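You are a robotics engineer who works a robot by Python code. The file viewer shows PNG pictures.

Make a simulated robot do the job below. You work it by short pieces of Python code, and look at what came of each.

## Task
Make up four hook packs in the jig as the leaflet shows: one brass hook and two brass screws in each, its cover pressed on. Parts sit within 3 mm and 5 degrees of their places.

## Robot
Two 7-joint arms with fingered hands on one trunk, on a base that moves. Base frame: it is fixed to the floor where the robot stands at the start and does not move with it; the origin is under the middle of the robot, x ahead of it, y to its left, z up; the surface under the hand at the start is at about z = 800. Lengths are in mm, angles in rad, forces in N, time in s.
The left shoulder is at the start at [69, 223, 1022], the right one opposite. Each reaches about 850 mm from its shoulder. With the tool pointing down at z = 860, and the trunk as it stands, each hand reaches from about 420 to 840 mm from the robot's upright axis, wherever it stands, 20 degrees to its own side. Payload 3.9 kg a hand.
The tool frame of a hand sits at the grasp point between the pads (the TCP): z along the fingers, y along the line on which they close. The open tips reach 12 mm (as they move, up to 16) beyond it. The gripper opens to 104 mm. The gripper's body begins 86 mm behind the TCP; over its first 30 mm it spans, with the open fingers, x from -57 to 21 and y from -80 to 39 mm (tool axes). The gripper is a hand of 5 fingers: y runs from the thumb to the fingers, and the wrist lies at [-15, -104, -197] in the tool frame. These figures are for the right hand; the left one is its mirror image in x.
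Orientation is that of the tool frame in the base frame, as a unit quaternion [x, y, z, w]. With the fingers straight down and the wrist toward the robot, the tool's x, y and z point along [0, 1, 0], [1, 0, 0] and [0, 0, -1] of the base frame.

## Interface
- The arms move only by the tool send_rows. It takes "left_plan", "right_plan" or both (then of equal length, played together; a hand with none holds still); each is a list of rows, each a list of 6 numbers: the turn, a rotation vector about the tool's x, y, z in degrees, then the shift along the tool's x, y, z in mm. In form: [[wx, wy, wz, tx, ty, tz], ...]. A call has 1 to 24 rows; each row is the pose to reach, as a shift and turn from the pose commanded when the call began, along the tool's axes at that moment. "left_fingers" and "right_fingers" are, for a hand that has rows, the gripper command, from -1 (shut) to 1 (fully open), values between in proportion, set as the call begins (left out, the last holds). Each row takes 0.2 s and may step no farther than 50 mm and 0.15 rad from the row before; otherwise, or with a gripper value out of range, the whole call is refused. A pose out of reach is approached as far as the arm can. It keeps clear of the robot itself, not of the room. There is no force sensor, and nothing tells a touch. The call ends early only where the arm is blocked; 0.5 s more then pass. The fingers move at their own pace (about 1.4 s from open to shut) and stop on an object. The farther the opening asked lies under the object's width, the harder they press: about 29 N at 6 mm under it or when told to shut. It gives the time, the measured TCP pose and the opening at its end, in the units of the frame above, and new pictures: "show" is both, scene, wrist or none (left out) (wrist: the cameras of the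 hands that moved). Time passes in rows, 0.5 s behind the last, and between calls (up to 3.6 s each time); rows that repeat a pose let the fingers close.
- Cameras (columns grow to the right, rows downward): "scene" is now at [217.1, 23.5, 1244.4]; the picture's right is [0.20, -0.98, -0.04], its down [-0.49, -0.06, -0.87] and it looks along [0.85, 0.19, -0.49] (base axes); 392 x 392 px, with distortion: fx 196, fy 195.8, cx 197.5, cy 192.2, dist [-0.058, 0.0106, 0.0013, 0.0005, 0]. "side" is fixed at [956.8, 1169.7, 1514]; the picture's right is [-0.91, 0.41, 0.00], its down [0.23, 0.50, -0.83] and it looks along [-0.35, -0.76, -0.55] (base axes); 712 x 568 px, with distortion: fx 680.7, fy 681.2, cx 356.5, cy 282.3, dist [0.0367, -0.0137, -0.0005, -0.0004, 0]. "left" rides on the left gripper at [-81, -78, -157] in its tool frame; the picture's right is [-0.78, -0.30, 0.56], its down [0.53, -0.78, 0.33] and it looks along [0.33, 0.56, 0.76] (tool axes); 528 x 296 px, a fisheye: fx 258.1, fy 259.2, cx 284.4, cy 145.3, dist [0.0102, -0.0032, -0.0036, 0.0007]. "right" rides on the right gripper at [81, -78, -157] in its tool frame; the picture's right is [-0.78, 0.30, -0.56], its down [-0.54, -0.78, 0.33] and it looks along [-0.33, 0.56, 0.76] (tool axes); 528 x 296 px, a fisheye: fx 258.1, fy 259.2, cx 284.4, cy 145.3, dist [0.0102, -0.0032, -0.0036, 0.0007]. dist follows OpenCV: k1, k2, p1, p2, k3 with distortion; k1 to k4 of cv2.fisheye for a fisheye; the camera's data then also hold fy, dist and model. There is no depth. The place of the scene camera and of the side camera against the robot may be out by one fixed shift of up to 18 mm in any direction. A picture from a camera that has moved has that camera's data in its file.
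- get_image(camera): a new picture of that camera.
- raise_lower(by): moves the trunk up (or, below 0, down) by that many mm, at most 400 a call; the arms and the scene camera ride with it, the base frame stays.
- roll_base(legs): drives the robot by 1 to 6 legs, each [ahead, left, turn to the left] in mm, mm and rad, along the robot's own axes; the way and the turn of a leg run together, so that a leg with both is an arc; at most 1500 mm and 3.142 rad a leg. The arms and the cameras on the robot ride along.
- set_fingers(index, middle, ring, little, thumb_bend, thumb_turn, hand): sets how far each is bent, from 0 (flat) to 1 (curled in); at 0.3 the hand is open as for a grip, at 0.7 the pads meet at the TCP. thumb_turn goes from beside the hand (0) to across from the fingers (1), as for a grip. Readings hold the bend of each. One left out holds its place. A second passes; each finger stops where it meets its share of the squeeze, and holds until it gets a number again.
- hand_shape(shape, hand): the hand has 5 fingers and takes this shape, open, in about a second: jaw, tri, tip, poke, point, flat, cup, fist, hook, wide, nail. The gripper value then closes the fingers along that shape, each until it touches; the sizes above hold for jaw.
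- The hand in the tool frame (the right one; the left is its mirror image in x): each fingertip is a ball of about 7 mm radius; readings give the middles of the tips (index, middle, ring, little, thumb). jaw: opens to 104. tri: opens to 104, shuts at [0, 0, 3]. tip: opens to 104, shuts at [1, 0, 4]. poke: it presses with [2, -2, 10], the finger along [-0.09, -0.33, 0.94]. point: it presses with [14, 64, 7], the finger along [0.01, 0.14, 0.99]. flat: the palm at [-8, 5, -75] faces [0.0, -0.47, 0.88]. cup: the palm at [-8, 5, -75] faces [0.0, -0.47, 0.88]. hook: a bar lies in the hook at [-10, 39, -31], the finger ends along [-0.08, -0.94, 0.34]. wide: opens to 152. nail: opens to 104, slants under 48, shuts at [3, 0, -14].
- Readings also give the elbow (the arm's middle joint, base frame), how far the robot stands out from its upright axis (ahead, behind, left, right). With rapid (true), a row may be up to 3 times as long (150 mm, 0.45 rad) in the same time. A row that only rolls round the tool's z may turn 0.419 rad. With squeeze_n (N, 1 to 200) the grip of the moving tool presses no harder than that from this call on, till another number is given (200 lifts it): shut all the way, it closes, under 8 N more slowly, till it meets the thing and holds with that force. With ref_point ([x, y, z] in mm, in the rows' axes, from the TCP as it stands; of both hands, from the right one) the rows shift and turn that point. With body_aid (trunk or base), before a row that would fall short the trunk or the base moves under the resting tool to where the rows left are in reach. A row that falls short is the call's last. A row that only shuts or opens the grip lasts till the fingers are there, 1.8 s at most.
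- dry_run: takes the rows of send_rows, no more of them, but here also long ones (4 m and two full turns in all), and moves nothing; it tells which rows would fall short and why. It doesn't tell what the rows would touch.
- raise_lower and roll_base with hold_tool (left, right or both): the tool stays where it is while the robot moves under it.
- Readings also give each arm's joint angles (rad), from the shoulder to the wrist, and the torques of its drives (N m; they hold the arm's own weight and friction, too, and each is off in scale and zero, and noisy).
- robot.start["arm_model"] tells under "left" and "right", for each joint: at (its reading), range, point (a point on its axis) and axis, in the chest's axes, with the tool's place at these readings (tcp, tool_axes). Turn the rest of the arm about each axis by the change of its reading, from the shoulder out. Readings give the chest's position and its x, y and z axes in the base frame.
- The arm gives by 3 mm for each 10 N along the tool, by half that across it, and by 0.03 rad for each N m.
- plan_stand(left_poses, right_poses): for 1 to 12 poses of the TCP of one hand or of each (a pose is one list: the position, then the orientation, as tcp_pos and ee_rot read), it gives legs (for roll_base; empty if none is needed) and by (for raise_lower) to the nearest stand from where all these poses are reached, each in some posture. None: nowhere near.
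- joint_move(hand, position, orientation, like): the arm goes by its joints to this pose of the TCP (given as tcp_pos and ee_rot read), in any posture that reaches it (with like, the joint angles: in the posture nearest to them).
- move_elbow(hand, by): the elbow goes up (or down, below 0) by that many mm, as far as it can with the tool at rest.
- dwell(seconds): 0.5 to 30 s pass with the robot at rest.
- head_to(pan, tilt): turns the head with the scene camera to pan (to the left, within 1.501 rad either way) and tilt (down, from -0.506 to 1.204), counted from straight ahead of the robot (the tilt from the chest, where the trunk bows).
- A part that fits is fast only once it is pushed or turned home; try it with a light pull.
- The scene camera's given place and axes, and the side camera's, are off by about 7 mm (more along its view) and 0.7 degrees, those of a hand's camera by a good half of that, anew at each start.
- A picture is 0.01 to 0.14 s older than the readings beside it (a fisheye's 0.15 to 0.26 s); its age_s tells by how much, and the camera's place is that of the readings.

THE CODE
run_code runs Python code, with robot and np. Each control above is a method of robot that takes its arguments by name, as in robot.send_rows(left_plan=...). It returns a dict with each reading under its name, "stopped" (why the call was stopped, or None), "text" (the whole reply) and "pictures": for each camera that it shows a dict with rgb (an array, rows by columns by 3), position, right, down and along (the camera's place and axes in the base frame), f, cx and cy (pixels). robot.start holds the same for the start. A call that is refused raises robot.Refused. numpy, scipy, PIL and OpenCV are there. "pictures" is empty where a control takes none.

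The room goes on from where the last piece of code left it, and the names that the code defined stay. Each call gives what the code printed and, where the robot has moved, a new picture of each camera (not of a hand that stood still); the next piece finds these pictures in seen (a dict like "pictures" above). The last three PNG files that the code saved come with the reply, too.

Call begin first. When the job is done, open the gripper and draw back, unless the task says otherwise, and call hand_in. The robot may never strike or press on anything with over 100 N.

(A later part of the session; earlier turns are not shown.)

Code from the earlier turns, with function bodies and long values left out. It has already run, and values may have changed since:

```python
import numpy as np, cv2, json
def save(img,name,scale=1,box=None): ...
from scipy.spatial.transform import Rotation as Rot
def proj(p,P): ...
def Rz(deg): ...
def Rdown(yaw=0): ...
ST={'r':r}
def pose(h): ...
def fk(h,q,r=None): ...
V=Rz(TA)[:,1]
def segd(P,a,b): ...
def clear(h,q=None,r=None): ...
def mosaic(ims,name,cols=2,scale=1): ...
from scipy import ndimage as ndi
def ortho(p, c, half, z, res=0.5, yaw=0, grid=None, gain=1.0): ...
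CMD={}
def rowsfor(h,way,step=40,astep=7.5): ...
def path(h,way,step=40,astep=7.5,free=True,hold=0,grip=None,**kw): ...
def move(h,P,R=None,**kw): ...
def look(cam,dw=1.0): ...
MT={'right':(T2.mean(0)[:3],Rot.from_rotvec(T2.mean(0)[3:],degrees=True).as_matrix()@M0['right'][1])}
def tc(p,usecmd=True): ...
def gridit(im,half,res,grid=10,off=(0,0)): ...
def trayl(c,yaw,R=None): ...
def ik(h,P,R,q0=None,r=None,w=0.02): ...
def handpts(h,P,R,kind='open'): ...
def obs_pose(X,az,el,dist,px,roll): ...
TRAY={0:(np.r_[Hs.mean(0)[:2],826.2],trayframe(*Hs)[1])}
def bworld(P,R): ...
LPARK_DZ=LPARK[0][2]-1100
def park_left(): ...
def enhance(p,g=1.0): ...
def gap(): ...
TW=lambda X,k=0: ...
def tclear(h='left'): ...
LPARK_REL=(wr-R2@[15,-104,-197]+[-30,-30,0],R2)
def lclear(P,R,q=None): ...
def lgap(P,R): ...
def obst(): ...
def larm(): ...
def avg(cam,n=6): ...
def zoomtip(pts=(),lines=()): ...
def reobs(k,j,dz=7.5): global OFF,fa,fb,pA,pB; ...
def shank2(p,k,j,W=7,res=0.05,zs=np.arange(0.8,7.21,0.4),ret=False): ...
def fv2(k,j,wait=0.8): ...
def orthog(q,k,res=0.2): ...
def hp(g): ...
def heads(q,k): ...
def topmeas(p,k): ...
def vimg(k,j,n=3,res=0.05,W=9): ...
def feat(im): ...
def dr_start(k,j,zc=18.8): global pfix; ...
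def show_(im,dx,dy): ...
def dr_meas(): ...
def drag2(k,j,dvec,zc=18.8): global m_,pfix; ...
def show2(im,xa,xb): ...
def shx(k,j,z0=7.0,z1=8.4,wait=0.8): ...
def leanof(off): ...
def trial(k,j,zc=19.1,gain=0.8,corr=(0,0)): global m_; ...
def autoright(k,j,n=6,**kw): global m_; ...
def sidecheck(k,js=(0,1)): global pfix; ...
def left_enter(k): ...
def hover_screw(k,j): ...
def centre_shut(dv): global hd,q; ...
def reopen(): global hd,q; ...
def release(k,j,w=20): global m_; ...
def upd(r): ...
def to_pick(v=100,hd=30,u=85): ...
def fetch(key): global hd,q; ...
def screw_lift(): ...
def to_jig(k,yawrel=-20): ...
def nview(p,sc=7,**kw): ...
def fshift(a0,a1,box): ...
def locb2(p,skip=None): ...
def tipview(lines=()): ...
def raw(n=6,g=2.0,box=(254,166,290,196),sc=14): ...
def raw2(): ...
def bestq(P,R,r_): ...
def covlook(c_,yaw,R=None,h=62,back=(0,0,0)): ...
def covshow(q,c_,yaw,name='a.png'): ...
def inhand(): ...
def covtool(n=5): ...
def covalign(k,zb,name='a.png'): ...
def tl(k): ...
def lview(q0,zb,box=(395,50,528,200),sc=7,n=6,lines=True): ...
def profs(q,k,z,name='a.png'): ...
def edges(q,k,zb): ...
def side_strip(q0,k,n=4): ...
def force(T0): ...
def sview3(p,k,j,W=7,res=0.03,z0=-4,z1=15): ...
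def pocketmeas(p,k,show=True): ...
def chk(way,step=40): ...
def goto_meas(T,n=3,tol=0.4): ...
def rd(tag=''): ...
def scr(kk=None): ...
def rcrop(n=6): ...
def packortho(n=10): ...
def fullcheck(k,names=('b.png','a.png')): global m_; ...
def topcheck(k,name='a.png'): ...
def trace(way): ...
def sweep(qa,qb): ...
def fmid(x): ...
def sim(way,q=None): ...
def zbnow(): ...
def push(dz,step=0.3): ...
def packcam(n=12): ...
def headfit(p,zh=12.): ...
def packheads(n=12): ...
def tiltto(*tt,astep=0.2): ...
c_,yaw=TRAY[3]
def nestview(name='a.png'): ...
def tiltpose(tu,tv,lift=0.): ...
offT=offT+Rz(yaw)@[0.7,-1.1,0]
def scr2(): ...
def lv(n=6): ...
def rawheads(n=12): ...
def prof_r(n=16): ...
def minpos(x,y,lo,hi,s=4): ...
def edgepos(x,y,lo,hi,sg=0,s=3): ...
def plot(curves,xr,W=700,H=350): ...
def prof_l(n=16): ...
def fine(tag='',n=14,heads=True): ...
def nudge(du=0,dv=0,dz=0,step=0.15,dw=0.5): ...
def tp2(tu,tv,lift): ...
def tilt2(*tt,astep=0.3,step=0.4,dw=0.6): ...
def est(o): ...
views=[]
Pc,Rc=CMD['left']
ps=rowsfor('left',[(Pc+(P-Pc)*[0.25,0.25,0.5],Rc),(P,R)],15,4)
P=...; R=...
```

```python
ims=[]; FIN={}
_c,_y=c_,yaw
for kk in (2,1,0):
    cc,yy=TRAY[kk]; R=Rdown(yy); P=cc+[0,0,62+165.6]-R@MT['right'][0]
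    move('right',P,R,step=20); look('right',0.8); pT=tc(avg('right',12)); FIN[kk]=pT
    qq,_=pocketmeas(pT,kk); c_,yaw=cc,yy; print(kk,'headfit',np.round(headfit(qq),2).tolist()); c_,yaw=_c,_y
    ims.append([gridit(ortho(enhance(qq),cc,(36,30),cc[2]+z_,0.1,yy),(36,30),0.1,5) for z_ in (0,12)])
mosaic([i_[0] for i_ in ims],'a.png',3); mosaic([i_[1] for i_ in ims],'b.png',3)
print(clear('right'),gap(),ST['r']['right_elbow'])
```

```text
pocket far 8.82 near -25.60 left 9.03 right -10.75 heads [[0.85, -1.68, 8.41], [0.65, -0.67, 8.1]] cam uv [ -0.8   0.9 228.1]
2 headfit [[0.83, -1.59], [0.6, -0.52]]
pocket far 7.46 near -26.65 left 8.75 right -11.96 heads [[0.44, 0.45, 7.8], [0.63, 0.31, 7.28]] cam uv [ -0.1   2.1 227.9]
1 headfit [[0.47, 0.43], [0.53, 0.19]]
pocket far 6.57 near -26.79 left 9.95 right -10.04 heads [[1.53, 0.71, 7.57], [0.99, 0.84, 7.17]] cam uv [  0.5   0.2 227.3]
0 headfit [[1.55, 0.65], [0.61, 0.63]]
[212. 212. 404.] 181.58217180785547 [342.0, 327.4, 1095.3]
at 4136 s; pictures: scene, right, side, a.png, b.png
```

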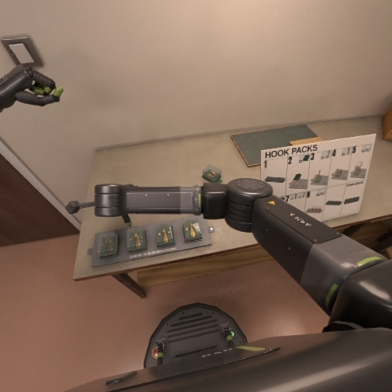

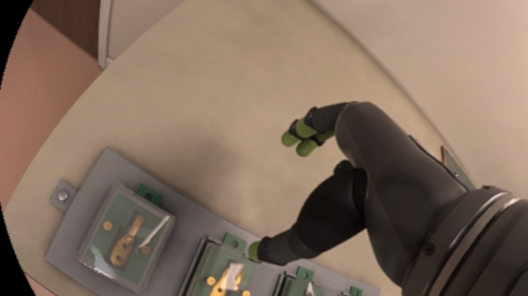

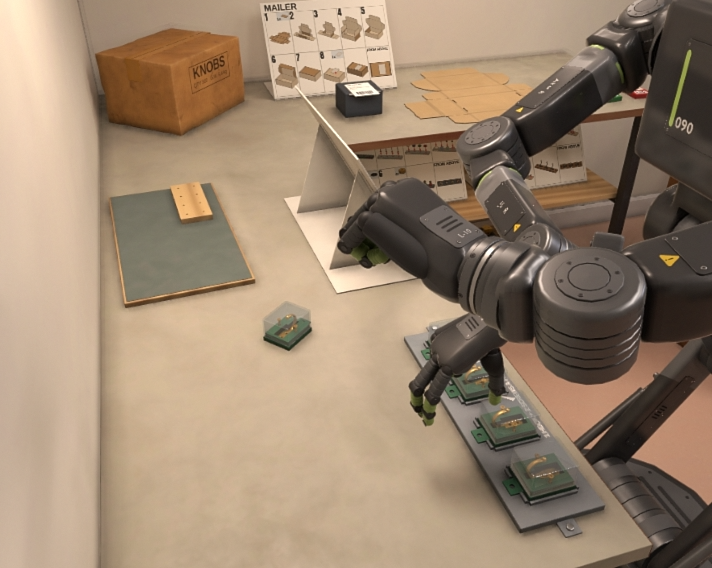

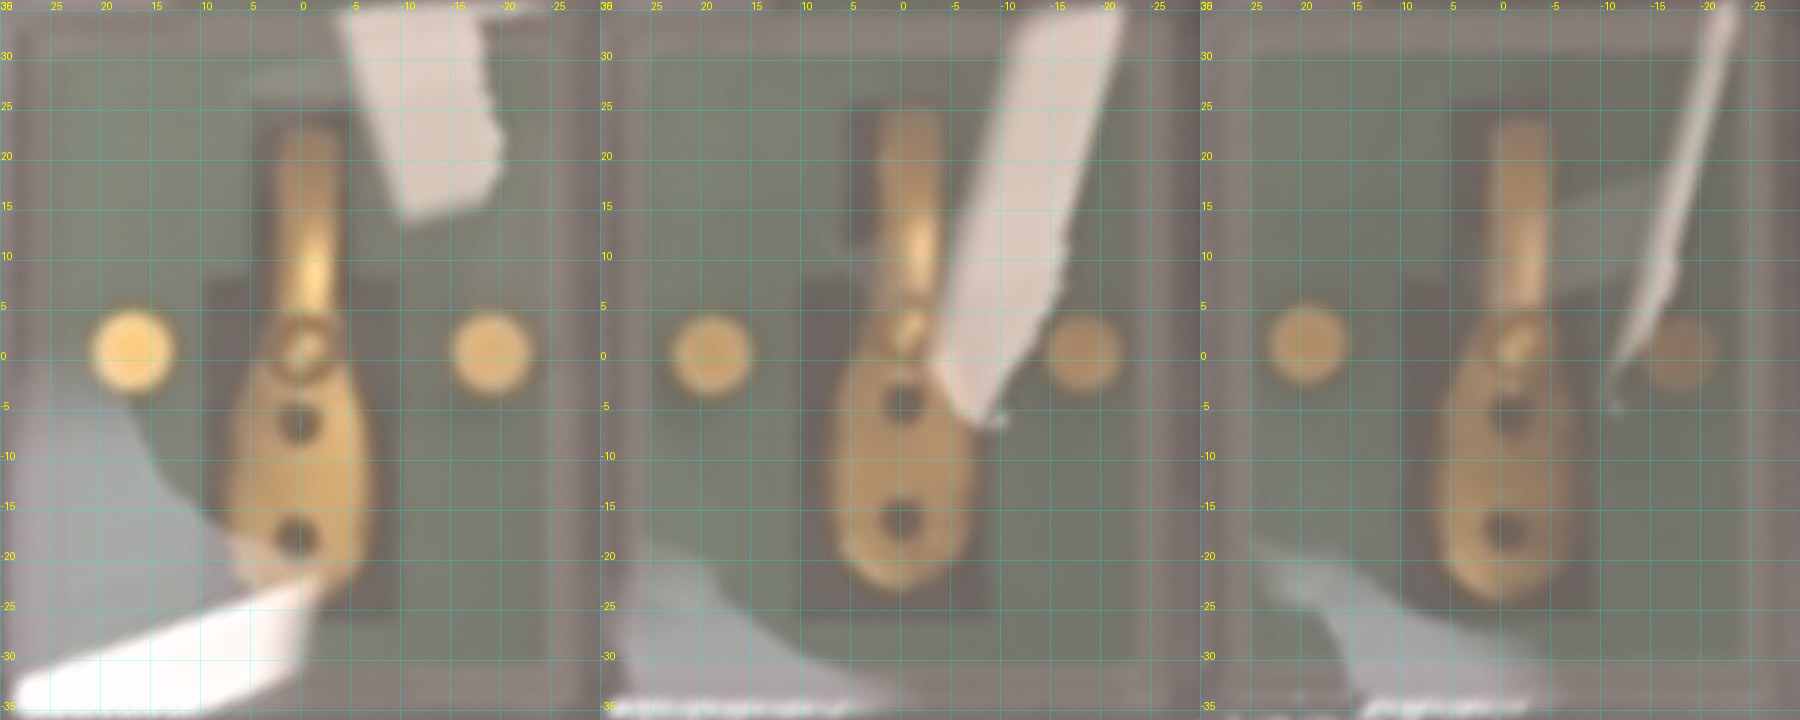

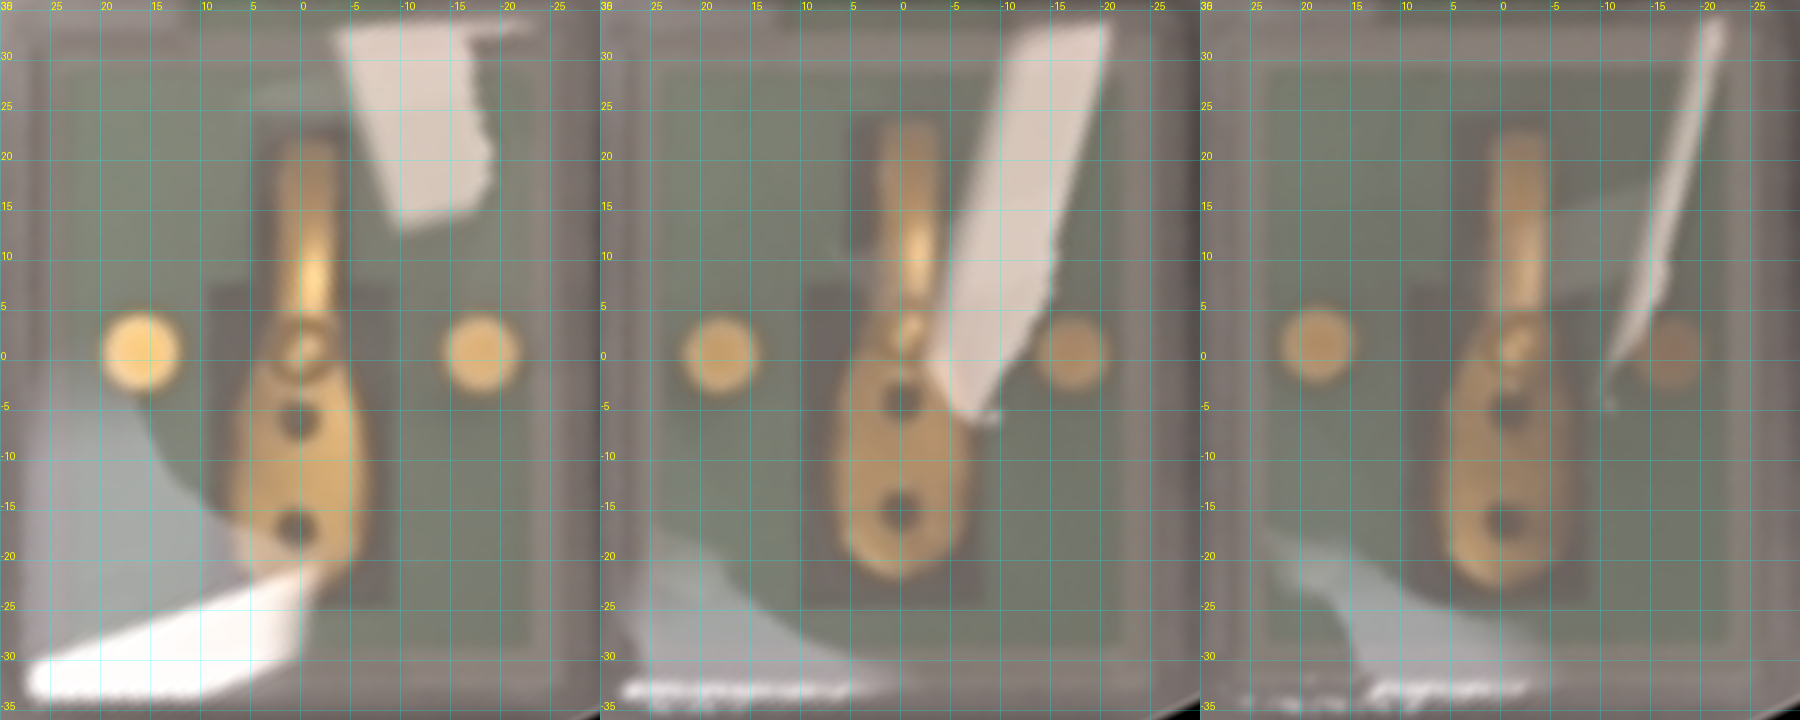

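```python
R=CMD['right'][1]; Pr=np.array([600,400,1040.]); way=[(CMD['right'][0]+[0,0,70],R),(Pr,R)]
lo,em=chk(way); assert lo[:4].min()>100 and em<0.01
path('right',way,step=30); print(pose('right')[0],clear('right'),gap())
res=[]
qn=np.array(ST['r']['left_joint angles'])
for az in (180,170):
  for el,dist in ((32,140),(40,140)):
    for px in ((420,90),(440,130),(380,60),(300,50)):
      for roll in range(0,360,15):
        P,R=obs_pose(TW((0,12,5),2),az,el,dist,px,roll)
        W,rw=handpts('left',P,R,'fist'); z_=(W[:,2]-rw).min()-800; l_=lclear(P,R); g_=lgap(P,R)
        if l_<25 or z_<45 or g_<60: continue
        qq,e_=ik('left',P,R,q0=[1.2,0.9,-1.8,1.9,0.8,0.2,0.3])
        if e_>0.01: continue
        pts,_=fk('left',qq); cam=P+R@MT['left'][0]; dc=segd(cam[None],pts[3],pts[5]); la=segd(obst(),pts[3],pts[5])-55
        res.append((az,el,px,roll,round(l_),round(z_),round(g_),round(dc),round(la),np.round(qq,2).tolist(),np.round(pts[3]).tolist(),np.round(pts[5]).tolist()))
for r_ in res: print(r_)
```

```text
path clear/env [193. 192. 205. 177. 300. 110.] ikerr 0.000
[ 600.3  398.2 1041.3] [229. 208. 205.] 228.5343246788787
(180, 32, (420, 90), 195, 38, 84, 142, 109, 125, [0.87, 0.6, -1.65, 2.02, -0.44, -1.47, 0.74], [336.0, 899.0, 1060.0], [336.0, 602.0, 999.0])
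(180, 32, (420, 90), 210, 51, 83, 117, 109, 129, [0.97, 0.53, -1.73, 2.0, -0.37, -1.46, 0.53], [359.0, 877.0, 1075.0], [339.0, 582.0, 1009.0])
(180, 32, (420, 90), 225, 51, 81, 101, 109, 131, [1.07, 0.45, -1.83, 1.96, -0.29, -1.46, 0.34], [381.0, 849.0, 1093.0], [340.0, 560.0, 1014.0])
(180, 32, (420, 90), 240, 44, 81, 86, 109, 131, [1.17, 0.35, -1.93, 1.92, -0.2, -1.45, 0.18], [400.0, 816.0, 1113.0], [337.0, 537.0, 1014.0])
(180, 32, (420, 90), 255, 32, 80, 87, 109, 128, [1.26, 0.24, -2.05, 1.87, -0.1, -1.43, 0.04], [413.0, 779.0, 1134.0], [331.0, 516.0, 1008.0])
(180, 32, (440, 130), 165, 36, 84, 149, 109, 117, [0.73, 0.66, -1.54, 2.02, -0.63, -1.31, 0.9], [307.0, 918.0, 1041.0], [332.0, 621.0, 985.0])
(180, 32, (440, 130), 180, 50, 83, 121, 109, 123, [0.82, 0.61, -1.6, 2.01, -0.54, -1.28, 0.65], [328.0, 902.0, 1052.0], [338.0, 604.0, 999.0])
(180, 32, (440, 130), 195, 56, 82, 103, 109, 128, [0.93, 0.54, -1.68, 1.99, -0.44, -1.26, 0.43], [353.0, 880.0, 1067.0], [342.0, 583.0, 1009.0])
(180, 32, (440, 130), 210, 48, 82, 84, 109, 130, [1.04, 0.46, -1.79, 1.96, -0.32, -1.25, 0.24], [377.0, 853.0, 1087.0], [343.0, 561.0, 1014.0])
(180, 32, (440, 130), 225, 33, 81, 84, 109, 130, [1.15, 0.36, -1.91, 1.92, -0.2, -1.25, 0.09], [398.0, 819.0, 1109.0], [340.0, 538.0, 1014.0])
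(180, 32, (380, 60), 225, 32, 80, 133, 109, 126, [1.07, 0.51, -1.82, 1.97, -0.16, -1.59, 0.62], [376.0, 867.0, 1095.0], [347.0, 577.0, 1011.0])
(180, 32, (380, 60), 240, 38, 82, 114, 109, 128, [1.17, 0.41, -1.92, 1.94, -0.1, -1.6, 0.45], [396.0, 835.0, 1115.0], [346.0, 553.0, 1014.0])
(180, 32, (380, 60), 255, 39, 81, 104, 109, 127, [1.26, 0.3, -2.02, 1.89, -0.03, -1.61, 0.3], [412.0, 798.0, 1136.0], [343.0, 530.0, 1013.0])
(180, 32, (380, 60), 270, 33, 80, 93, 109, 124, [1.33, 0.17, -2.13, 1.84, 0.04, -1.59, 0.16], [420.0, 759.0, 1154.0], [336.0, 508.0, 1006.0])
(180, 40, (420, 90), 210, 36, 88, 129, 109, 128, [1.01, 0.58, -1.71, 1.99, -0.19, -1.42, 0.71], [361.0, 891.0, 1088.0], [361.0, 596.0, 1018.0])
(180, 40, (420, 90), 225, 49, 92, 103, 109, 132, [1.11, 0.51, -1.79, 1.96, -0.13, -1.4, 0.52], [382.0, 867.0, 1106.0], [365.0, 575.0, 1026.0])
(180, 40, (420, 90), 240, 48, 91, 89, 109, 134, [1.2, 0.42, -1.88, 1.92, -0.05, -1.37, 0.35], [400.0, 838.0, 1126.0], [366.0, 553.0, 1030.0])
(180, 40, (420, 90), 255, 39, 85, 83, 109, 133, [1.29, 0.32, -1.98, 1.88, 0.03, -1.33, 0.19], [414.0, 805.0, 1146.0], [362.0, 531.0, 1029.0])
(180, 40, (440, 130), 180, 38, 91, 127, 109, 122, [0.87, 0.64, -1.58, 2.0, -0.37, -1.27, 0.78], [334.0, 909.0, 1065.0], [358.0, 612.0, 1009.0])
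(180, 40, (440, 130), 195, 51, 99, 101, 109, 127, [0.98, 0.58, -1.66, 1.97, -0.27, -1.23, 0.57], [357.0, 890.0, 1081.0], [365.0, 593.0, 1020.0])
(180, 40, (440, 130), 210, 51, 96, 86, 109, 131, [1.09, 0.5, -1.76, 1.94, -0.17, -1.2, 0.38], [380.0, 865.0, 1101.0], [369.0, 571.0, 1027.0])
(180, 40, (440, 130), 225, 42, 87, 79, 109, 133, [1.2, 0.41, -1.87, 1.9, -0.05, -1.17, 0.21], [400.0, 835.0, 1124.0], [369.0, 548.0, 1030.0])
(180, 40, (380, 60), 240, 32, 73, 124, 109, 129, [1.2, 0.48, -1.88, 1.93, 0.08, -1.51, 0.62], [395.0, 856.0, 1128.0], [373.0, 571.0, 1027.0])
(180, 40, (380, 60), 255, 36, 78, 104, 109, 131, [1.29, 0.38, -1.97, 1.89, 0.13, -1.49, 0.45], [411.0, 823.0, 1148.0], [373.0, 547.0, 1030.0])
(180, 40, (380, 60), 270, 36, 78, 96, 109, 130, [1.36, 0.26, -2.06, 1.84, 0.19, -1.47, 0.29], [422.0, 788.0, 1166.0], [368.0, 524.0, 1028.0])
(180, 40, (380, 60), 285, 30, 73, 95, 109, 126, [1.42, 0.15, -2.15, 1.8, 0.24, -1.44, 0.14], [427.0, 750.0, 1182.0], [360.0, 502.0, 1021.0])
(170, 32, (420, 90), 180, 33, 84, 144, 109, 116, [0.82, 0.68, -1.58, 2.02, -0.47, -1.22, 0.74], [320.0, 924.0, 1060.0], [349.0, 629.0, 996.0])
(170, 32, (420, 90), 195, 48, 83, 120, 109, 124, [0.91, 0.63, -1.65, 2.01, -0.42, -1.22, 0.51], [341.0, 905.0, 1071.0], [350.0, 609.0, 1007.0])
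(170, 32, (420, 90), 210, 51, 82, 105, 109, 130, [1.0, 0.55, -1.74, 2.0, -0.37, -1.23, 0.3], [363.0, 882.0, 1083.0], [347.0, 587.0, 1013.0])
(170, 32, (420, 90), 225, 44, 81, 87, 109, 131, [1.09, 0.46, -1.84, 1.97, -0.3, -1.25, 0.11], [383.0, 854.0, 1098.0], [341.0, 565.0, 1014.0])
(170, 32, (420, 90), 240, 33, 80, 91, 109, 131, [1.17, 0.36, -1.96, 1.94, -0.23, -1.26, -0.05], [399.0, 821.0, 1114.0], [333.0, 545.0, 1010.0])
(170, 32, (440, 130), 150, 34, 84, 147, 109, 107, [0.69, 0.72, -1.46, 2.0, -0.65, -1.05, 0.9], [294.0, 937.0, 1044.0], [348.0, 645.0, 983.0])
(170, 32, (440, 130), 165, 49, 83, 122, 109, 116, [0.78, 0.68, -1.52, 2.01, -0.56, -1.02, 0.63], [314.0, 923.0, 1052.0], [352.0, 627.0, 997.0])
(170, 32, (440, 130), 180, 56, 82, 102, 109, 123, [0.88, 0.62, -1.61, 2.0, -0.47, -1.02, 0.38], [337.0, 904.0, 1064.0], [353.0, 607.0, 1008.0])
(170, 32, (440, 130), 195, 49, 82, 85, 109, 128, [0.99, 0.54, -1.72, 1.99, -0.36, -1.03, 0.17], [362.0, 880.0, 1080.0], [350.0, 584.0, 1013.0])
(170, 32, (440, 130), 210, 33, 81, 91, 109, 130, [1.1, 0.45, -1.85, 1.96, -0.26, -1.05, -0.0], [384.0, 850.0, 1099.0], [344.0, 562.0, 1014.0])
(170, 32, (380, 60), 210, 25, 74, 142, 109, 120, [0.98, 0.62, -1.72, 1.99, -0.24, -1.35, 0.62], [352.0, 903.0, 1085.0], [357.0, 610.0, 1006.0])
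(170, 32, (380, 60), 225, 37, 83, 121, 109, 126, [1.07, 0.54, -1.81, 1.98, -0.21, -1.39, 0.43], [373.0, 877.0, 1098.0], [355.0, 587.0, 1013.0])
(170, 32, (380, 60), 240, 39, 82, 110, 109, 128, [1.15, 0.45, -1.9, 1.95, -0.18, -1.42, 0.25], [392.0, 847.0, 1113.0], [349.0, 564.0, 1015.0])
(170, 32, (380, 60), 255, 35, 80, 95, 109, 128, [1.23, 0.34, -2.0, 1.92, -0.14, -1.44, 0.09], [406.0, 814.0, 1128.0], [340.0, 542.0, 1011.0])
(170, 32, (380, 60), 270, 28, 78, 97, 109, 125, [1.29, 0.23, -2.11, 1.88, -0.1, -1.45, -0.05], [416.0, 778.0, 1142.0], [328.0, 523.0, 1002.0])
(170, 40, (420, 90), 195, 31, 84, 132, 109, 121, [0.95, 0.66, -1.63, 1.99, -0.23, -1.21, 0.69], [344.0, 915.0, 1083.0], [372.0, 621.0, 1015.0])
(170, 40, (420, 90), 210, 47, 91, 107, 109, 128, [1.04, 0.6, -1.71, 1.97, -0.18, -1.2, 0.48], [365.0, 894.0, 1098.0], [374.0, 600.0, 1024.0])
(170, 40, (420, 90), 225, 48, 92, 93, 109, 133, [1.13, 0.52, -1.8, 1.95, -0.12, -1.19, 0.3], [385.0, 869.0, 1114.0], [372.0, 578.0, 1029.0])
(170, 40, (420, 90), 240, 40, 88, 83, 109, 134, [1.22, 0.43, -1.9, 1.93, -0.06, -1.18, 0.13], [401.0, 840.0, 1131.0], [366.0, 556.0, 1030.0])
(170, 40, (420, 90), 255, 26, 78, 89, 109, 133, [1.3, 0.33, -2.01, 1.9, -0.0, -1.16, -0.03], [415.0, 807.0, 1148.0], [357.0, 536.0, 1026.0])
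(170, 40, (440, 130), 165, 38, 89, 124, 109, 115, [0.83, 0.69, -1.51, 1.98, -0.37, -1.03, 0.72], [322.0, 925.0, 1064.0], [373.0, 632.0, 1007.0])
(170, 40, (440, 130), 180, 52, 99, 100, 109, 123, [0.94, 0.64, -1.6, 1.97, -0.28, -1.01, 0.49], [345.0, 907.0, 1079.0], [377.0, 612.0, 1019.0])
(170, 40, (440, 130), 195, 49, 97, 88, 109, 129, [1.05, 0.57, -1.7, 1.95, -0.18, -0.99, 0.29], [369.0, 885.0, 1096.0], [377.0, 590.0, 1027.0])
(170, 40, (440, 130), 210, 38, 88, 79, 109, 132, [1.16, 0.48, -1.82, 1.93, -0.09, -0.99, 0.11], [390.0, 857.0, 1117.0], [373.0, 568.0, 1030.0])
(170, 40, (380, 60), 240, 35, 75, 113, 109, 130, [1.2, 0.51, -1.87, 1.93, 0.03, -1.33, 0.44], [392.0, 866.0, 1129.0], [380.0, 580.0, 1028.0])
(170, 40, (380, 60), 255, 37, 78, 100, 109, 131, [1.27, 0.41, -1.96, 1.9, 0.06, -1.34, 0.27], [408.0, 835.0, 1145.0], [374.0, 557.0, 1030.0])
(170, 40, (380, 60), 270, 33, 77, 96, 109, 130, [1.34, 0.31, -2.05, 1.88, 0.09, -1.33, 0.12], [419.0, 802.0, 1160.0], [365.0, 535.0, 1026.0])
at 4138 s; pictures: scene, right, side
```

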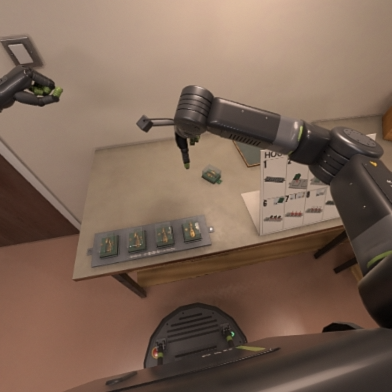

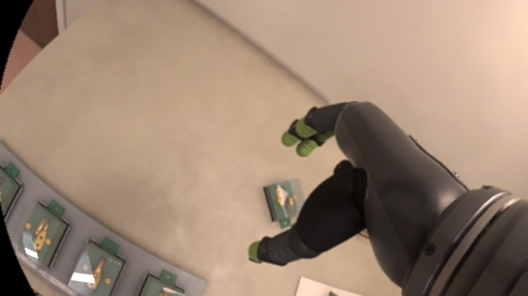

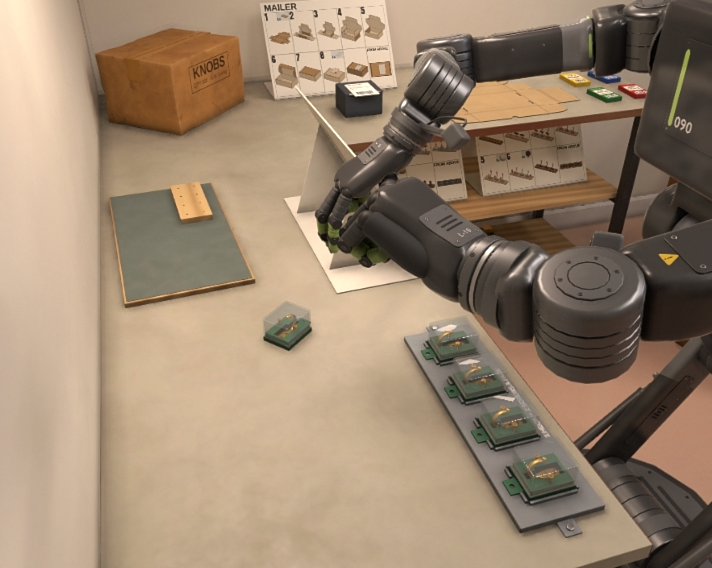

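```python
def lsim(way):
    qq=np.array(ST['r']['left_joint angles']); out=[]
    for P,R in rowsfor('left',way,20,5):
        qq,e_=ik('left',P,R,q0=qq); pts,_=fk('left',qq); cam=P+R@np.array([-85,-83,-172.])
        W,rw=handpts('left',P,R,'fist'); pr_,_=fk('right',ST['r']['right_joint angles'])
        out.append((segd(cam[None],pts[3],pts[5]),lclear(P,R,qq),lgap(P,R),(W[:,2]-rw).min()-800,segd(W,pr_[3],pr_[5])-110,-e_))
    print('min cam-forearm, packs, right hand, table, right forearm, -ikerr',np.round(np.min(out,0),2),'end q',np.round(qq,2)); return np.min(out,0)
PF,RF=obs_pose(TW((0,12,5),2),180,32,140,(440,130),188)
print(PF,CMD['left'][0],np.degrees(np.linalg.norm(Rot.from_matrix(CMD['left'][1].T@RF).as_rotvec())))
way=[(PF+V*120+[0,0,170],RF),(PF+V*30+[0,0,70],RF)]
m_l=lsim(way+[(PF,RF)])
if m_l[0]>95 and m_l[1]>35 and m_l[2]>60 and m_l[4]>30 and m_l[5]>-0.02:
    path('left',way,step=25,astep=5); print(pose('left')[0],ST['r']['left_joint angles'],ST['r']['left_elbow'],'gap',gap(),'larm',larm(),'tclear',tclear())
```

```text
[542.95 550.07 919.06] [ 739.7   679.98 1205.32] 71.8922701108771
min cam-forearm, packs, right hand, table, right forearm, -ikerr [ 91.39  56.91  83.77  82.42 130.15  -0.  ] end q [ 1.37  0.41 -2.22  2.   -0.3  -1.46  1.  ]
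at 4138 s; pictures: none, as the robot has not moved
```

```python
def lsim2(way,q0=None):
    qq=np.array(ST['r']['left_joint angles'] if q0 is None else q0); 
    for i,(P,R) in enumerate([CMD['left']]+rowsfor('left',way,45,10)):
        qq,e_=ik('left',P,R,q0=qq); pts,_=fk('left',qq); cam=P+R@np.array([-85,-83,-172.])
        print(i,round(segd(cam[None],pts[3],pts[5])),np.round(qq,2),np.round(pts[3]))
lsim2(way+[(PF,RF)])
```

```text
0 83 [ 1.88  0.74 -2.24  0.96  0.58  0.95  1.29] [ 373.  934. 1308.]
1 97 [ 1.98  0.85 -2.26  1.26  0.51  0.7   1.16] [ 345.  966. 1322.]
2 104 [ 2.05  0.95 -2.27  1.5   0.46  0.46  1.05] [ 322.  990. 1326.]
3 105 [ 2.09  1.02 -2.26  1.71  0.4   0.21  0.96] [ 303. 1007. 1323.]
4 105 [ 2.09  1.08 -2.23  1.89  0.32 -0.05  0.89] [ 290. 1019. 1315.]
5 105 [ 2.06  1.11 -2.2   2.06  0.22 -0.31  0.86] [ 285. 1024. 1307.]
6 105 [ 2.03  1.1  -2.2   2.2   0.12 -0.57  0.84] [ 290. 1022. 1304.]
7 105 [ 1.98  1.05 -2.22  2.32  0.02 -0.86  0.82] [ 305. 1011. 1302.]
8 105 [ 1.9   0.95 -2.24  2.41 -0.06 -1.16  0.8 ] [ 332.  988. 1297.]
9 105 [ 1.77  0.81 -2.22  2.36 -0.12 -1.28  0.87] [ 366.  952. 1278.]
10 105 [ 1.65  0.67 -2.21  2.29 -0.17 -1.37  0.91] [ 392.  915. 1253.]
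11 105 [ 1.55  0.55 -2.2   2.2  -0.2  -1.44  0.94] [ 409.  878. 1225.]
12 105 [ 1.46  0.48 -2.21  2.11 -0.26 -1.46  0.97] [ 414.  856. 1198.]
13 105 [ 1.38  0.41 -2.23  2.   -0.3  -1.46  1.01] [ 415.  835. 1172.]
at 4138 s; pictures: none, as the robot has not moved
```

```python
path('left',way,step=25,astep=5); print(pose('left')[0],ST['r']['left_joint angles'],ST['r']['left_elbow'],'gap',gap(),'larm',larm(),'tclear',tclear())
m_l=lsim([(PF,RF)])
assert m_l[0]>90 and m_l[1]>35 and np.linalg.norm(pose('left')[0]-CMD['left'][0])<4
path('left',[(PF,RF)],step=12); look('left',1.0); pF=tc(avg('left',24))
print('cam',np.round(Rz(TRAY[2][1]).T@(pF['position']-TRAY[2][0]),1),'gap',gap(),'larm',larm())
save(cv2.resize(pF['rgb'],None,fx=2.5,fy=2.5,interpolation=cv2.INTER_CUBIC),'a.png')
mosaic([sview3(pF,2,j_,res=0.025,z0=-4,z1=17) for j_ in (0,1)],'b.png',2)
```

```text
[545.9 580.1 988.5] [1.482, 0.583, -2.129, 2.197, -0.23, -1.428, 0.873] [401.0, 888.0, 1208.9] gap 105.94192664691747 larm 188.49262619930698 tclear 278
min cam-forearm, packs, right hand, table, right forearm, -ikerr [105.4   56.91 104.58  82.42 143.45  -0.  ] end q [ 1.32  0.44 -2.16  1.99 -0.33 -1.44  0.95]
cam [-118.8   10.8   79.9] gap 109.88199147497832 larm 127.95765048866306
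at 4146 s; pictures: scene, left, side, a.png, b.png
```

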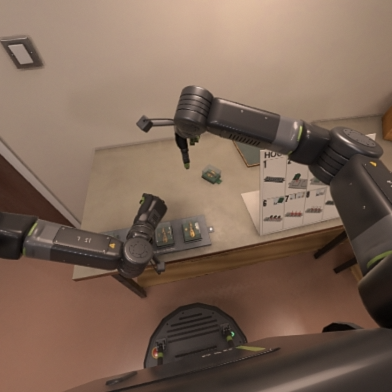

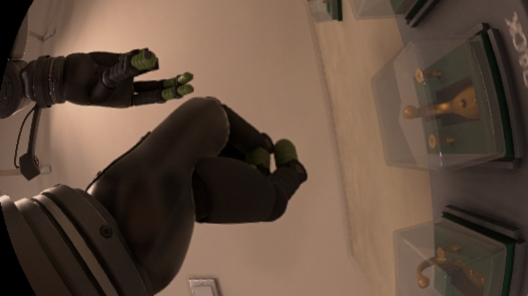

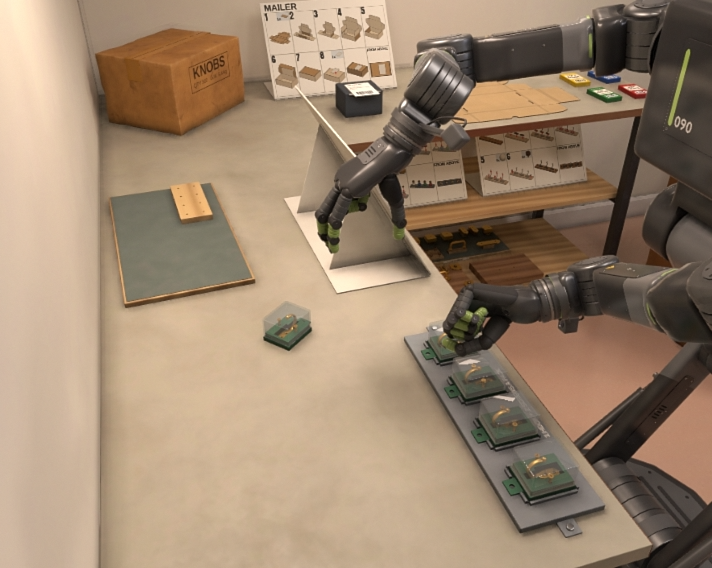

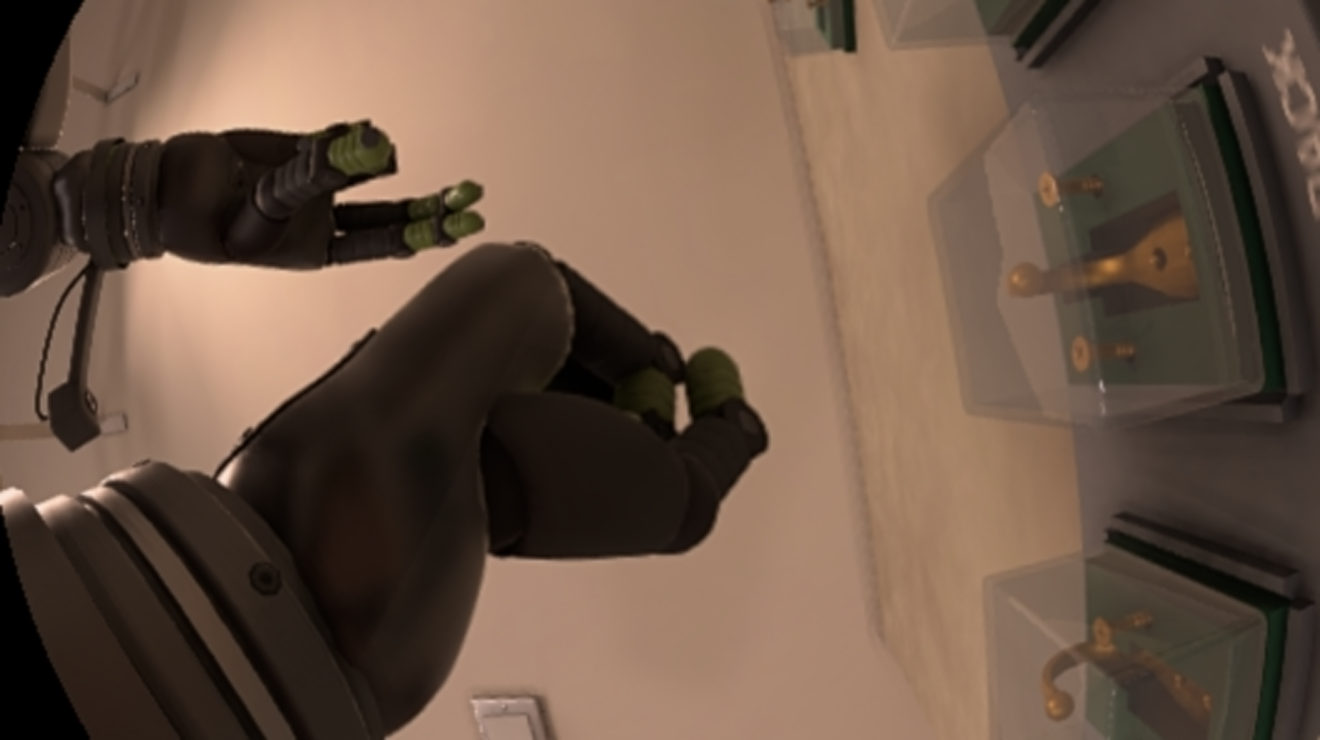

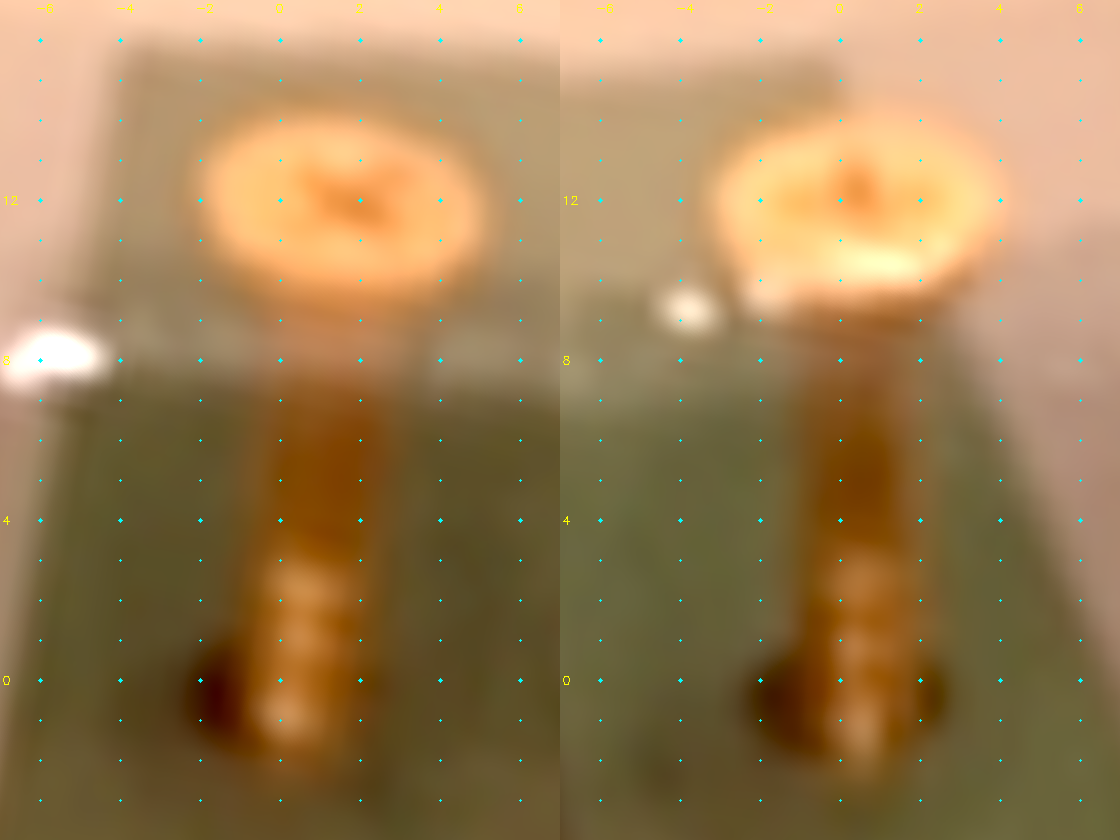

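```python
def frontlean(p,kk,j,show=False):
    cc,yy=TRAY[kk]; Hk=trayl(cc,yy)[1][j]+Rz(yy)@[0.6,0,0]; res=0.05
    n=-Rz(yy)[:,1]; a_=np.arange(-6,6.001,res); z=np.arange(17,-3,-res); A,Z=np.meshgrid(a_,z)
    P=Hk+A.reshape(-1,1)*n+Z.reshape(-1,1)*np.array([0,0,1.]); q=proj(p,P).astype(np.float32).reshape(A.shape+(2,))
    im=cv2.remap(p['rgb'].astype(np.float32),q[...,0],q[...,1],cv2.INTER_CUBIC); ch=im[...,0]-1.15*im[...,1]
    def cen(z0,z1,W):
        y=ch[(z>=z0)&(z<=z1)].mean(0); c0=a_[np.argmax(ndi.uniform_filter1d(y,int(W/res)))]
        bl=y[(a_>c0-W/2-1.9)&(a_<c0-W/2-1.2)]; br=y[(a_>c0+W/2+1.2)&(a_<c0+W/2+1.9)]
        bl=bl.mean() if len(bl) else y[0]; br=br.mean() if len(br) else y[-1]
        top=y[np.abs(a_-c0)<W/2-0.9].mean(); i0=np.argmin(np.abs(a_-c0))
        def cross(sg,b):
            t=(top+b)/2; i=i0+sg*int((W/2-1.0)/res)
            while 0<i<len(y)-1 and y[i]>t: i+=sg
            return a_[i-sg]+sg*res*(y[i-sg]-t)/(y[i-sg]-y[i]+1e-9)
        l,r=cross(-1,bl),cross(1,br); return (l+r)/2,r-l
    o=[cen(1.0,3.0,3.4),cen(4.0,6.5,3.4),cen(11.3,12.5,7.0)]
    return np.array(o)
def avgf(cam,n):
    ps=[look(cam,0) for i in range(n)]; q=dict(ps[0]); q['rgb']=np.mean([p_['rgb'].astype(np.float32) for p_ in ps],0); return q
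LL=[]
for d_ in ([0,0,0],[0,3,2],[0,6,0],[3,-3,1],[6,0,4],[0,-8,0]):
    path('left',[(PF+Rz(TRAY[2][1])@np.array(d_,float),RF)],step=4); look('left',0.8); p_=tc(avgf('left',20))
    o=[frontlean(p_,2,j_) for j_ in (0,1)]; ln=[np.degrees((x[2,0]-x[0,0])/9.9) for x in o]; LL.append(ln)
    print(np.round(o[0],2).tolist(),np.round(o[1],2).tolist(),np.round(ln,1))
print(np.mean(LL,0),np.std(LL,0))
```

```text
[[0.72, 3.21], [1.04, 3.35], [1.43, 6.53]] [[0.65, 3.21], [0.58, 3.1], [0.49, 6.76]] [ 4.1 -0.9]
[[0.44, 3.13], [0.7, 3.16], [1.2, 6.67]] [[0.23, 3.3], [0.06, 3.21], [0.1, 6.81]] [ 4.4 -0.8]
[[0.74, 3.18], [1.0, 3.15], [1.59, 6.47]] [[0.54, 3.36], [0.29, 3.19], [0.51, 6.77]] [ 4.9 -0.1]
[[0.41, 3.1], [0.69, 3.32], [1.24, 6.54]] [[0.06, 3.2], [-0.05, 3.19], [-0.01, 6.64]] [ 4.8 -0.4]
[[0.11, 3.22], [0.43, 3.2], [1.06, 6.75]] [[-0.26, 3.33], [-0.4, 3.26], [-0.23, 6.69]] [5.5 0.1]
[[0.34, 3.22], [0.69, 3.24], [1.29, 6.61]] [[0.11, 3.24], [0.02, 3.14], [0.11, 6.68]] [ 5.5 -0. ]
[ 4.87 -0.35] [0.51 0.38]
at 4155 s; pictures: scene, left, side
```

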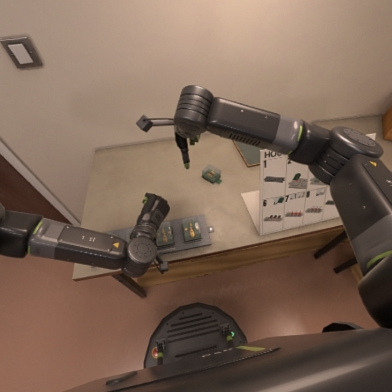

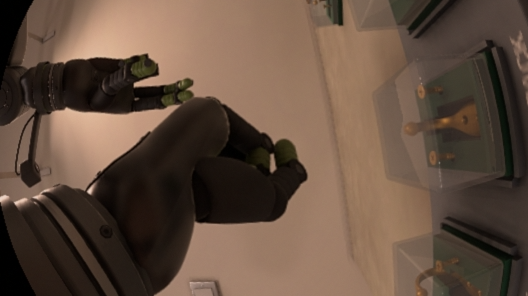

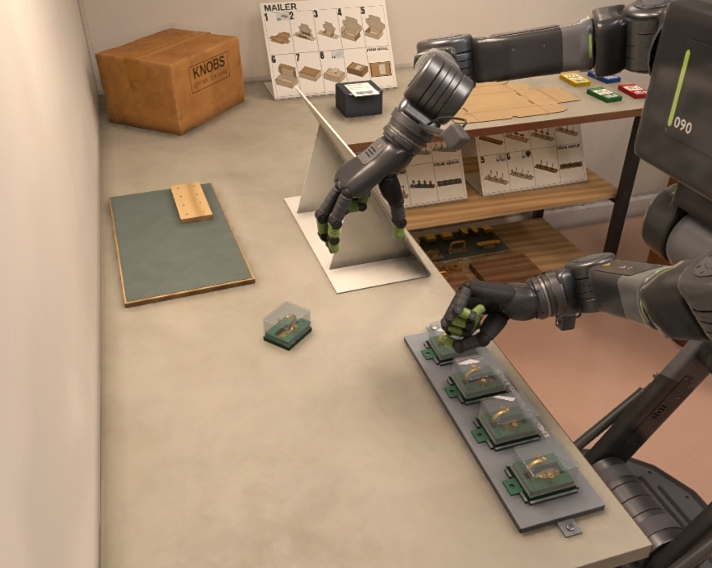

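```python
way=[(np.array([620,330,1160.]),CMD['right'][1])]; lo,em=chk(way); assert lo[:4].min()>100 and em<0.01
path('right',way,step=25); print(clear('right'),gap())
def front(kk,vc=0,offs=([0,0,0],[0,3,2],[0,6,0],[3,-3,1],[6,0,4],[0,-6,0])):
    P0,R0=obs_pose(TW((0,vc,5),kk),180,32,140,(440,130),188)
    way=[(CMD['left'][0]+[0,0,15],R0),(P0+[0,0,15],R0),(P0,R0)]; m_l=lsim(way)
    assert m_l[0]>85 and m_l[1]>30 and m_l[2]>50 and m_l[4]>30 and m_l[5]>-0.02
    path('left',way,step=15); LL=[]
    for d_ in offs:
        path('left',[(P0+Rz(TRAY[kk][1])@np.array(d_,float),R0)],step=4); look('left',0.8); p_=tc(avgf('left',16))
        o=[frontlean(p_,kk,j_) for j_ in (0,1)]; LL.append([np.degrees((x[2,0]-x[0,0])/9.9) for x in o])
    print(kk,'lean to the right',np.round(LL,1).tolist(),'mean',np.round(np.mean(LL,0),2),'tclear',tclear(),'larm',round(larm()))
    return [sview3(p_,kk,j_,res=0.04,z0=-4,z1=17) for j_ in (0,1)]
ims=front(3,-5)
mosaic(ims,'a.png',2)
```

```text
path clear/env [238. 220. 190. 162. 271. 257.] ikerr 0.000
[273. 270. 196.] 225.85040672692014
min cam-forearm, packs, right hand, table, right forearm, -ikerr [105.39  54.35 171.37  82.42 251.2   -0.  ] end q [ 1.26  0.12 -2.07  1.77 -0.19 -1.51  0.89]
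Traceback (most recent call last):
  File "code471", line 10, in front
    o=[frontlean(p_,kk,j_) for j_ in (0,1)]; LL.append([np.degrees((x[2,0]-x[0,0])/9.9) for x in o])
       ~~~~~~~~~^^^^^^^^^^
  File "code470", line 16, in frontlean
    o=[cen(1.0,3.0,3.4),cen(4.0,6.5,3.4),cen(11.3,12.5,7.0)]
                                         ~~~^^^^^^^^^^^^^^^
  File "code470", line 15, in cen
    l,r=cross(-1,bl),cross(1,br); return (l+r)/2,r-l
                     ~~~~~^^^^^^
  File "code470", line 14, in cross
    return a_[i-sg]+sg*res*(y[i-sg]-t)/(y[i-sg]-y[i]+1e-9)
           ~~^^^^^^
IndexError: index 245 is out of bounds for axis 0 with size 241
at 4165 s; pictures: scene, right, left, side
```

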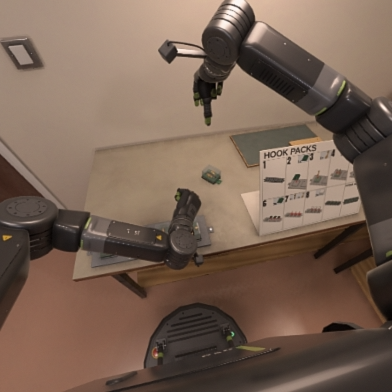

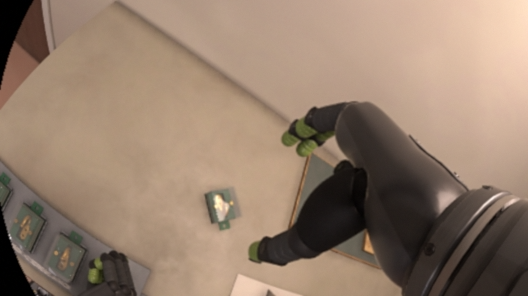

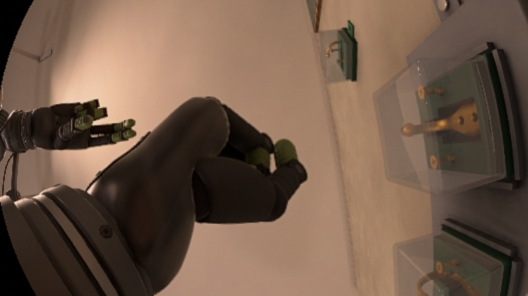

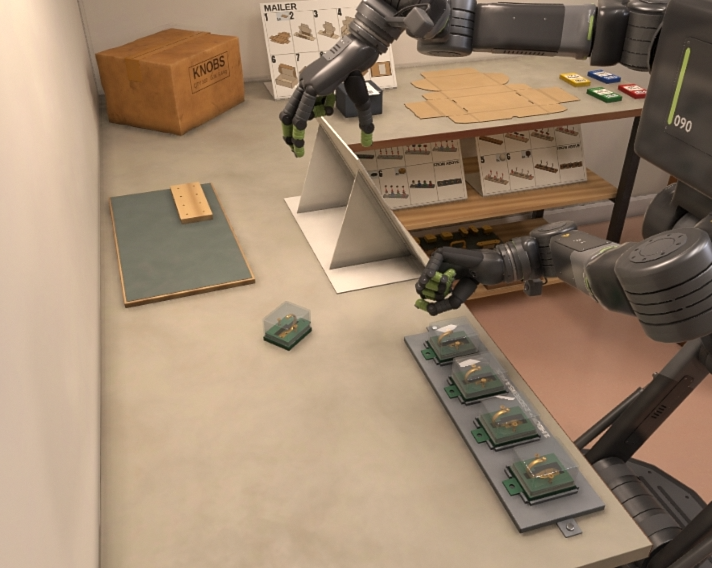

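```python
def frontim(p,kk,j,az=180):
    cc,yy=TRAY[kk]; Hk=trayl(cc,yy)[1][j]; res=0.05
    n=Rz(yy)@np.array([-np.sin(np.radians(az)),np.cos(np.radians(az)),0]); a_=np.arange(-9,9.001,res); z=np.arange(17,-3,-res); A,Z=np.meshgrid(a_,z)
    P=Hk+Rz(yy)@([0.6,0,0] if az==180 else [0,0,0])+A.reshape(-1,1)*n+Z.reshape(-1,1)*np.array([0,0,1.]); q=proj(p,P).astype(np.float32).reshape(A.shape+(2,))
    return a_,z,cv2.remap(p['rgb'].astype(np.float32),q[...,0],q[...,1],cv2.INTER_CUBIC)
p_=tc(avgf('left',16)); ims=[]; cur=[]
for j_ in (0,1):
    a_,z,im=frontim(p_,3,j_); ims.append(np.clip(im*2.2,0,255).astype(np.uint8))
    cur.append(plot([(a_,(im[...,0]-0.5*im[...,1]-0.75*im[...,2])[(z>=z0)&(z<=z1)].mean(0)) for z0,z1 in ((1,3),(4,6.5),(11.3,12.5))],(-9,9),W=361,H=400))
mosaic(ims+cur,'a.png',4)
```

```text
at 4165 s; pictures: a.png
```

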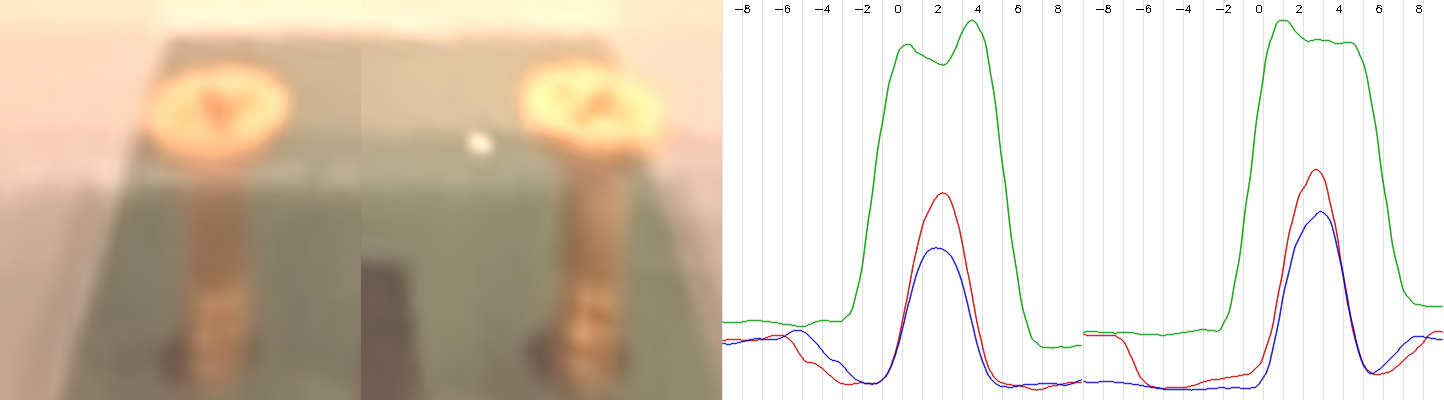

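```python
def frontlean(p,kk,j,az=180):
    a_,z,im=frontim(p,kk,j,az); res=0.05; ch=im[...,0]-0.6*im[...,1]-0.6*im[...,2]
    def cen(z0,z1,W):
        y=ch[(z>=z0)&(z<=z1)].mean(0); s_=ndi.uniform_filter1d(y,int(W/res)); s_[np.abs(a_)>4]=-1e9; c0=a_[np.argmax(s_)]
        bl=y[(a_>c0-W/2-1.6)&(a_<c0-W/2-1.1)].mean(); br=y[(a_>c0+W/2+1.1)&(a_<c0+W/2+1.6)].mean()
        i0=np.argmin(np.abs(a_-c0))
        def cross(sg,b):
            i=i0+sg*int((W/2-1.3)/res); t=(y[min(i,i-sg*8):max(i,i-sg*8)].mean()+b)/2
            while 0<i<len(y)-1 and y[i]>t: i+=sg
            return a_[i-sg]+sg*res*(y[i-sg]-t)/(y[i-sg]-y[i]+1e-9)
        l,r=cross(-1,bl),cross(1,br); return (l+r)/2,r-l
    return np.array([cen(0.5,2.5,3.4),cen(4.0,6.5,3.4),cen(11.3,12.5,7.0)])
def front(kk,vcs=(17,12,6,-6,-12,-17),lift=15):
    P0,R0=obs_pose(TW((0,0,5),kk),180,32,140,(440,130),188); vv=Rz(TRAY[kk][1])[:,1]
    way=[(CMD['left'][0]+[0,0,lift],R0),(P0+vv*vcs[0]+[0,0,lift],R0),(P0+vv*vcs[0],R0)]; m_l=lsim(way+[(P0+vv*vcs[-1],R0)])
    assert m_l[0]>85 and m_l[1]>30 and m_l[2]>50 and m_l[4]>30 and m_l[5]>-0.02
    path('left',way,step=15); LL=[]; ims=[]
    for vc in vcs:
        path('left',[(P0+vv*vc,R0)],step=4); look('left',0.8); p_=tc(avgf('left',16))
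        o=[frontlean(p_,kk,j_) for j_ in (0,1)]; LL.append([np.degrees((x[2,0]-x[0,0])/10.4) for x in o])
        print(vc,np.round(o[0][:,0],2),np.round(o[1][:,0],2),np.round(LL[-1],1))
        if vc==vcs[0]: ims.append(sview3(p_,kk,0,res=0.04,z0=-4,z1=17))
        if vc==vcs[-1]: ims.append(sview3(p_,kk,1,res=0.04,z0=-4,z1=17))
    print(kk,'lean to the right, mean',np.round(np.mean(LL,0),2),'tclear',tclear(),'larm',round(larm()))
    return ims
ims=front(3,lift=0); mosaic(ims,'a.png',2)
```

```text
min cam-forearm, packs, right hand, table, right forearm, -ikerr [105.39  54.46 179.92  82.42 259.18  -0.  ] end q [ 1.21  0.12 -2.    1.76 -0.22 -1.5   0.82]
17 [1.6  1.52 1.41] [2.16 2.19 2.06] [-1.1 -0.5]
12 [1.32 1.39 1.28] [1.63 1.63 1.95] [-0.2  1.7]
6 [1.46 1.49 1.37] [2.02 2.09 2.38] [-0.5  2. ]
-6 [1.07 1.24 1.16] [1.73 2.01 1.94] [0.5 1.2]
-12 [1.4  1.52 1.41] [1.88 2.05 2.11] [0.  1.3]
-17 [1.23 1.23 1.16] [1.74 1.99 2.04] [-0.4  1.7]
3 lean to the right, mean [-0.27  1.22] tclear 208 larm 126
at 4175 s; pictures: scene, left, side, a.png
```

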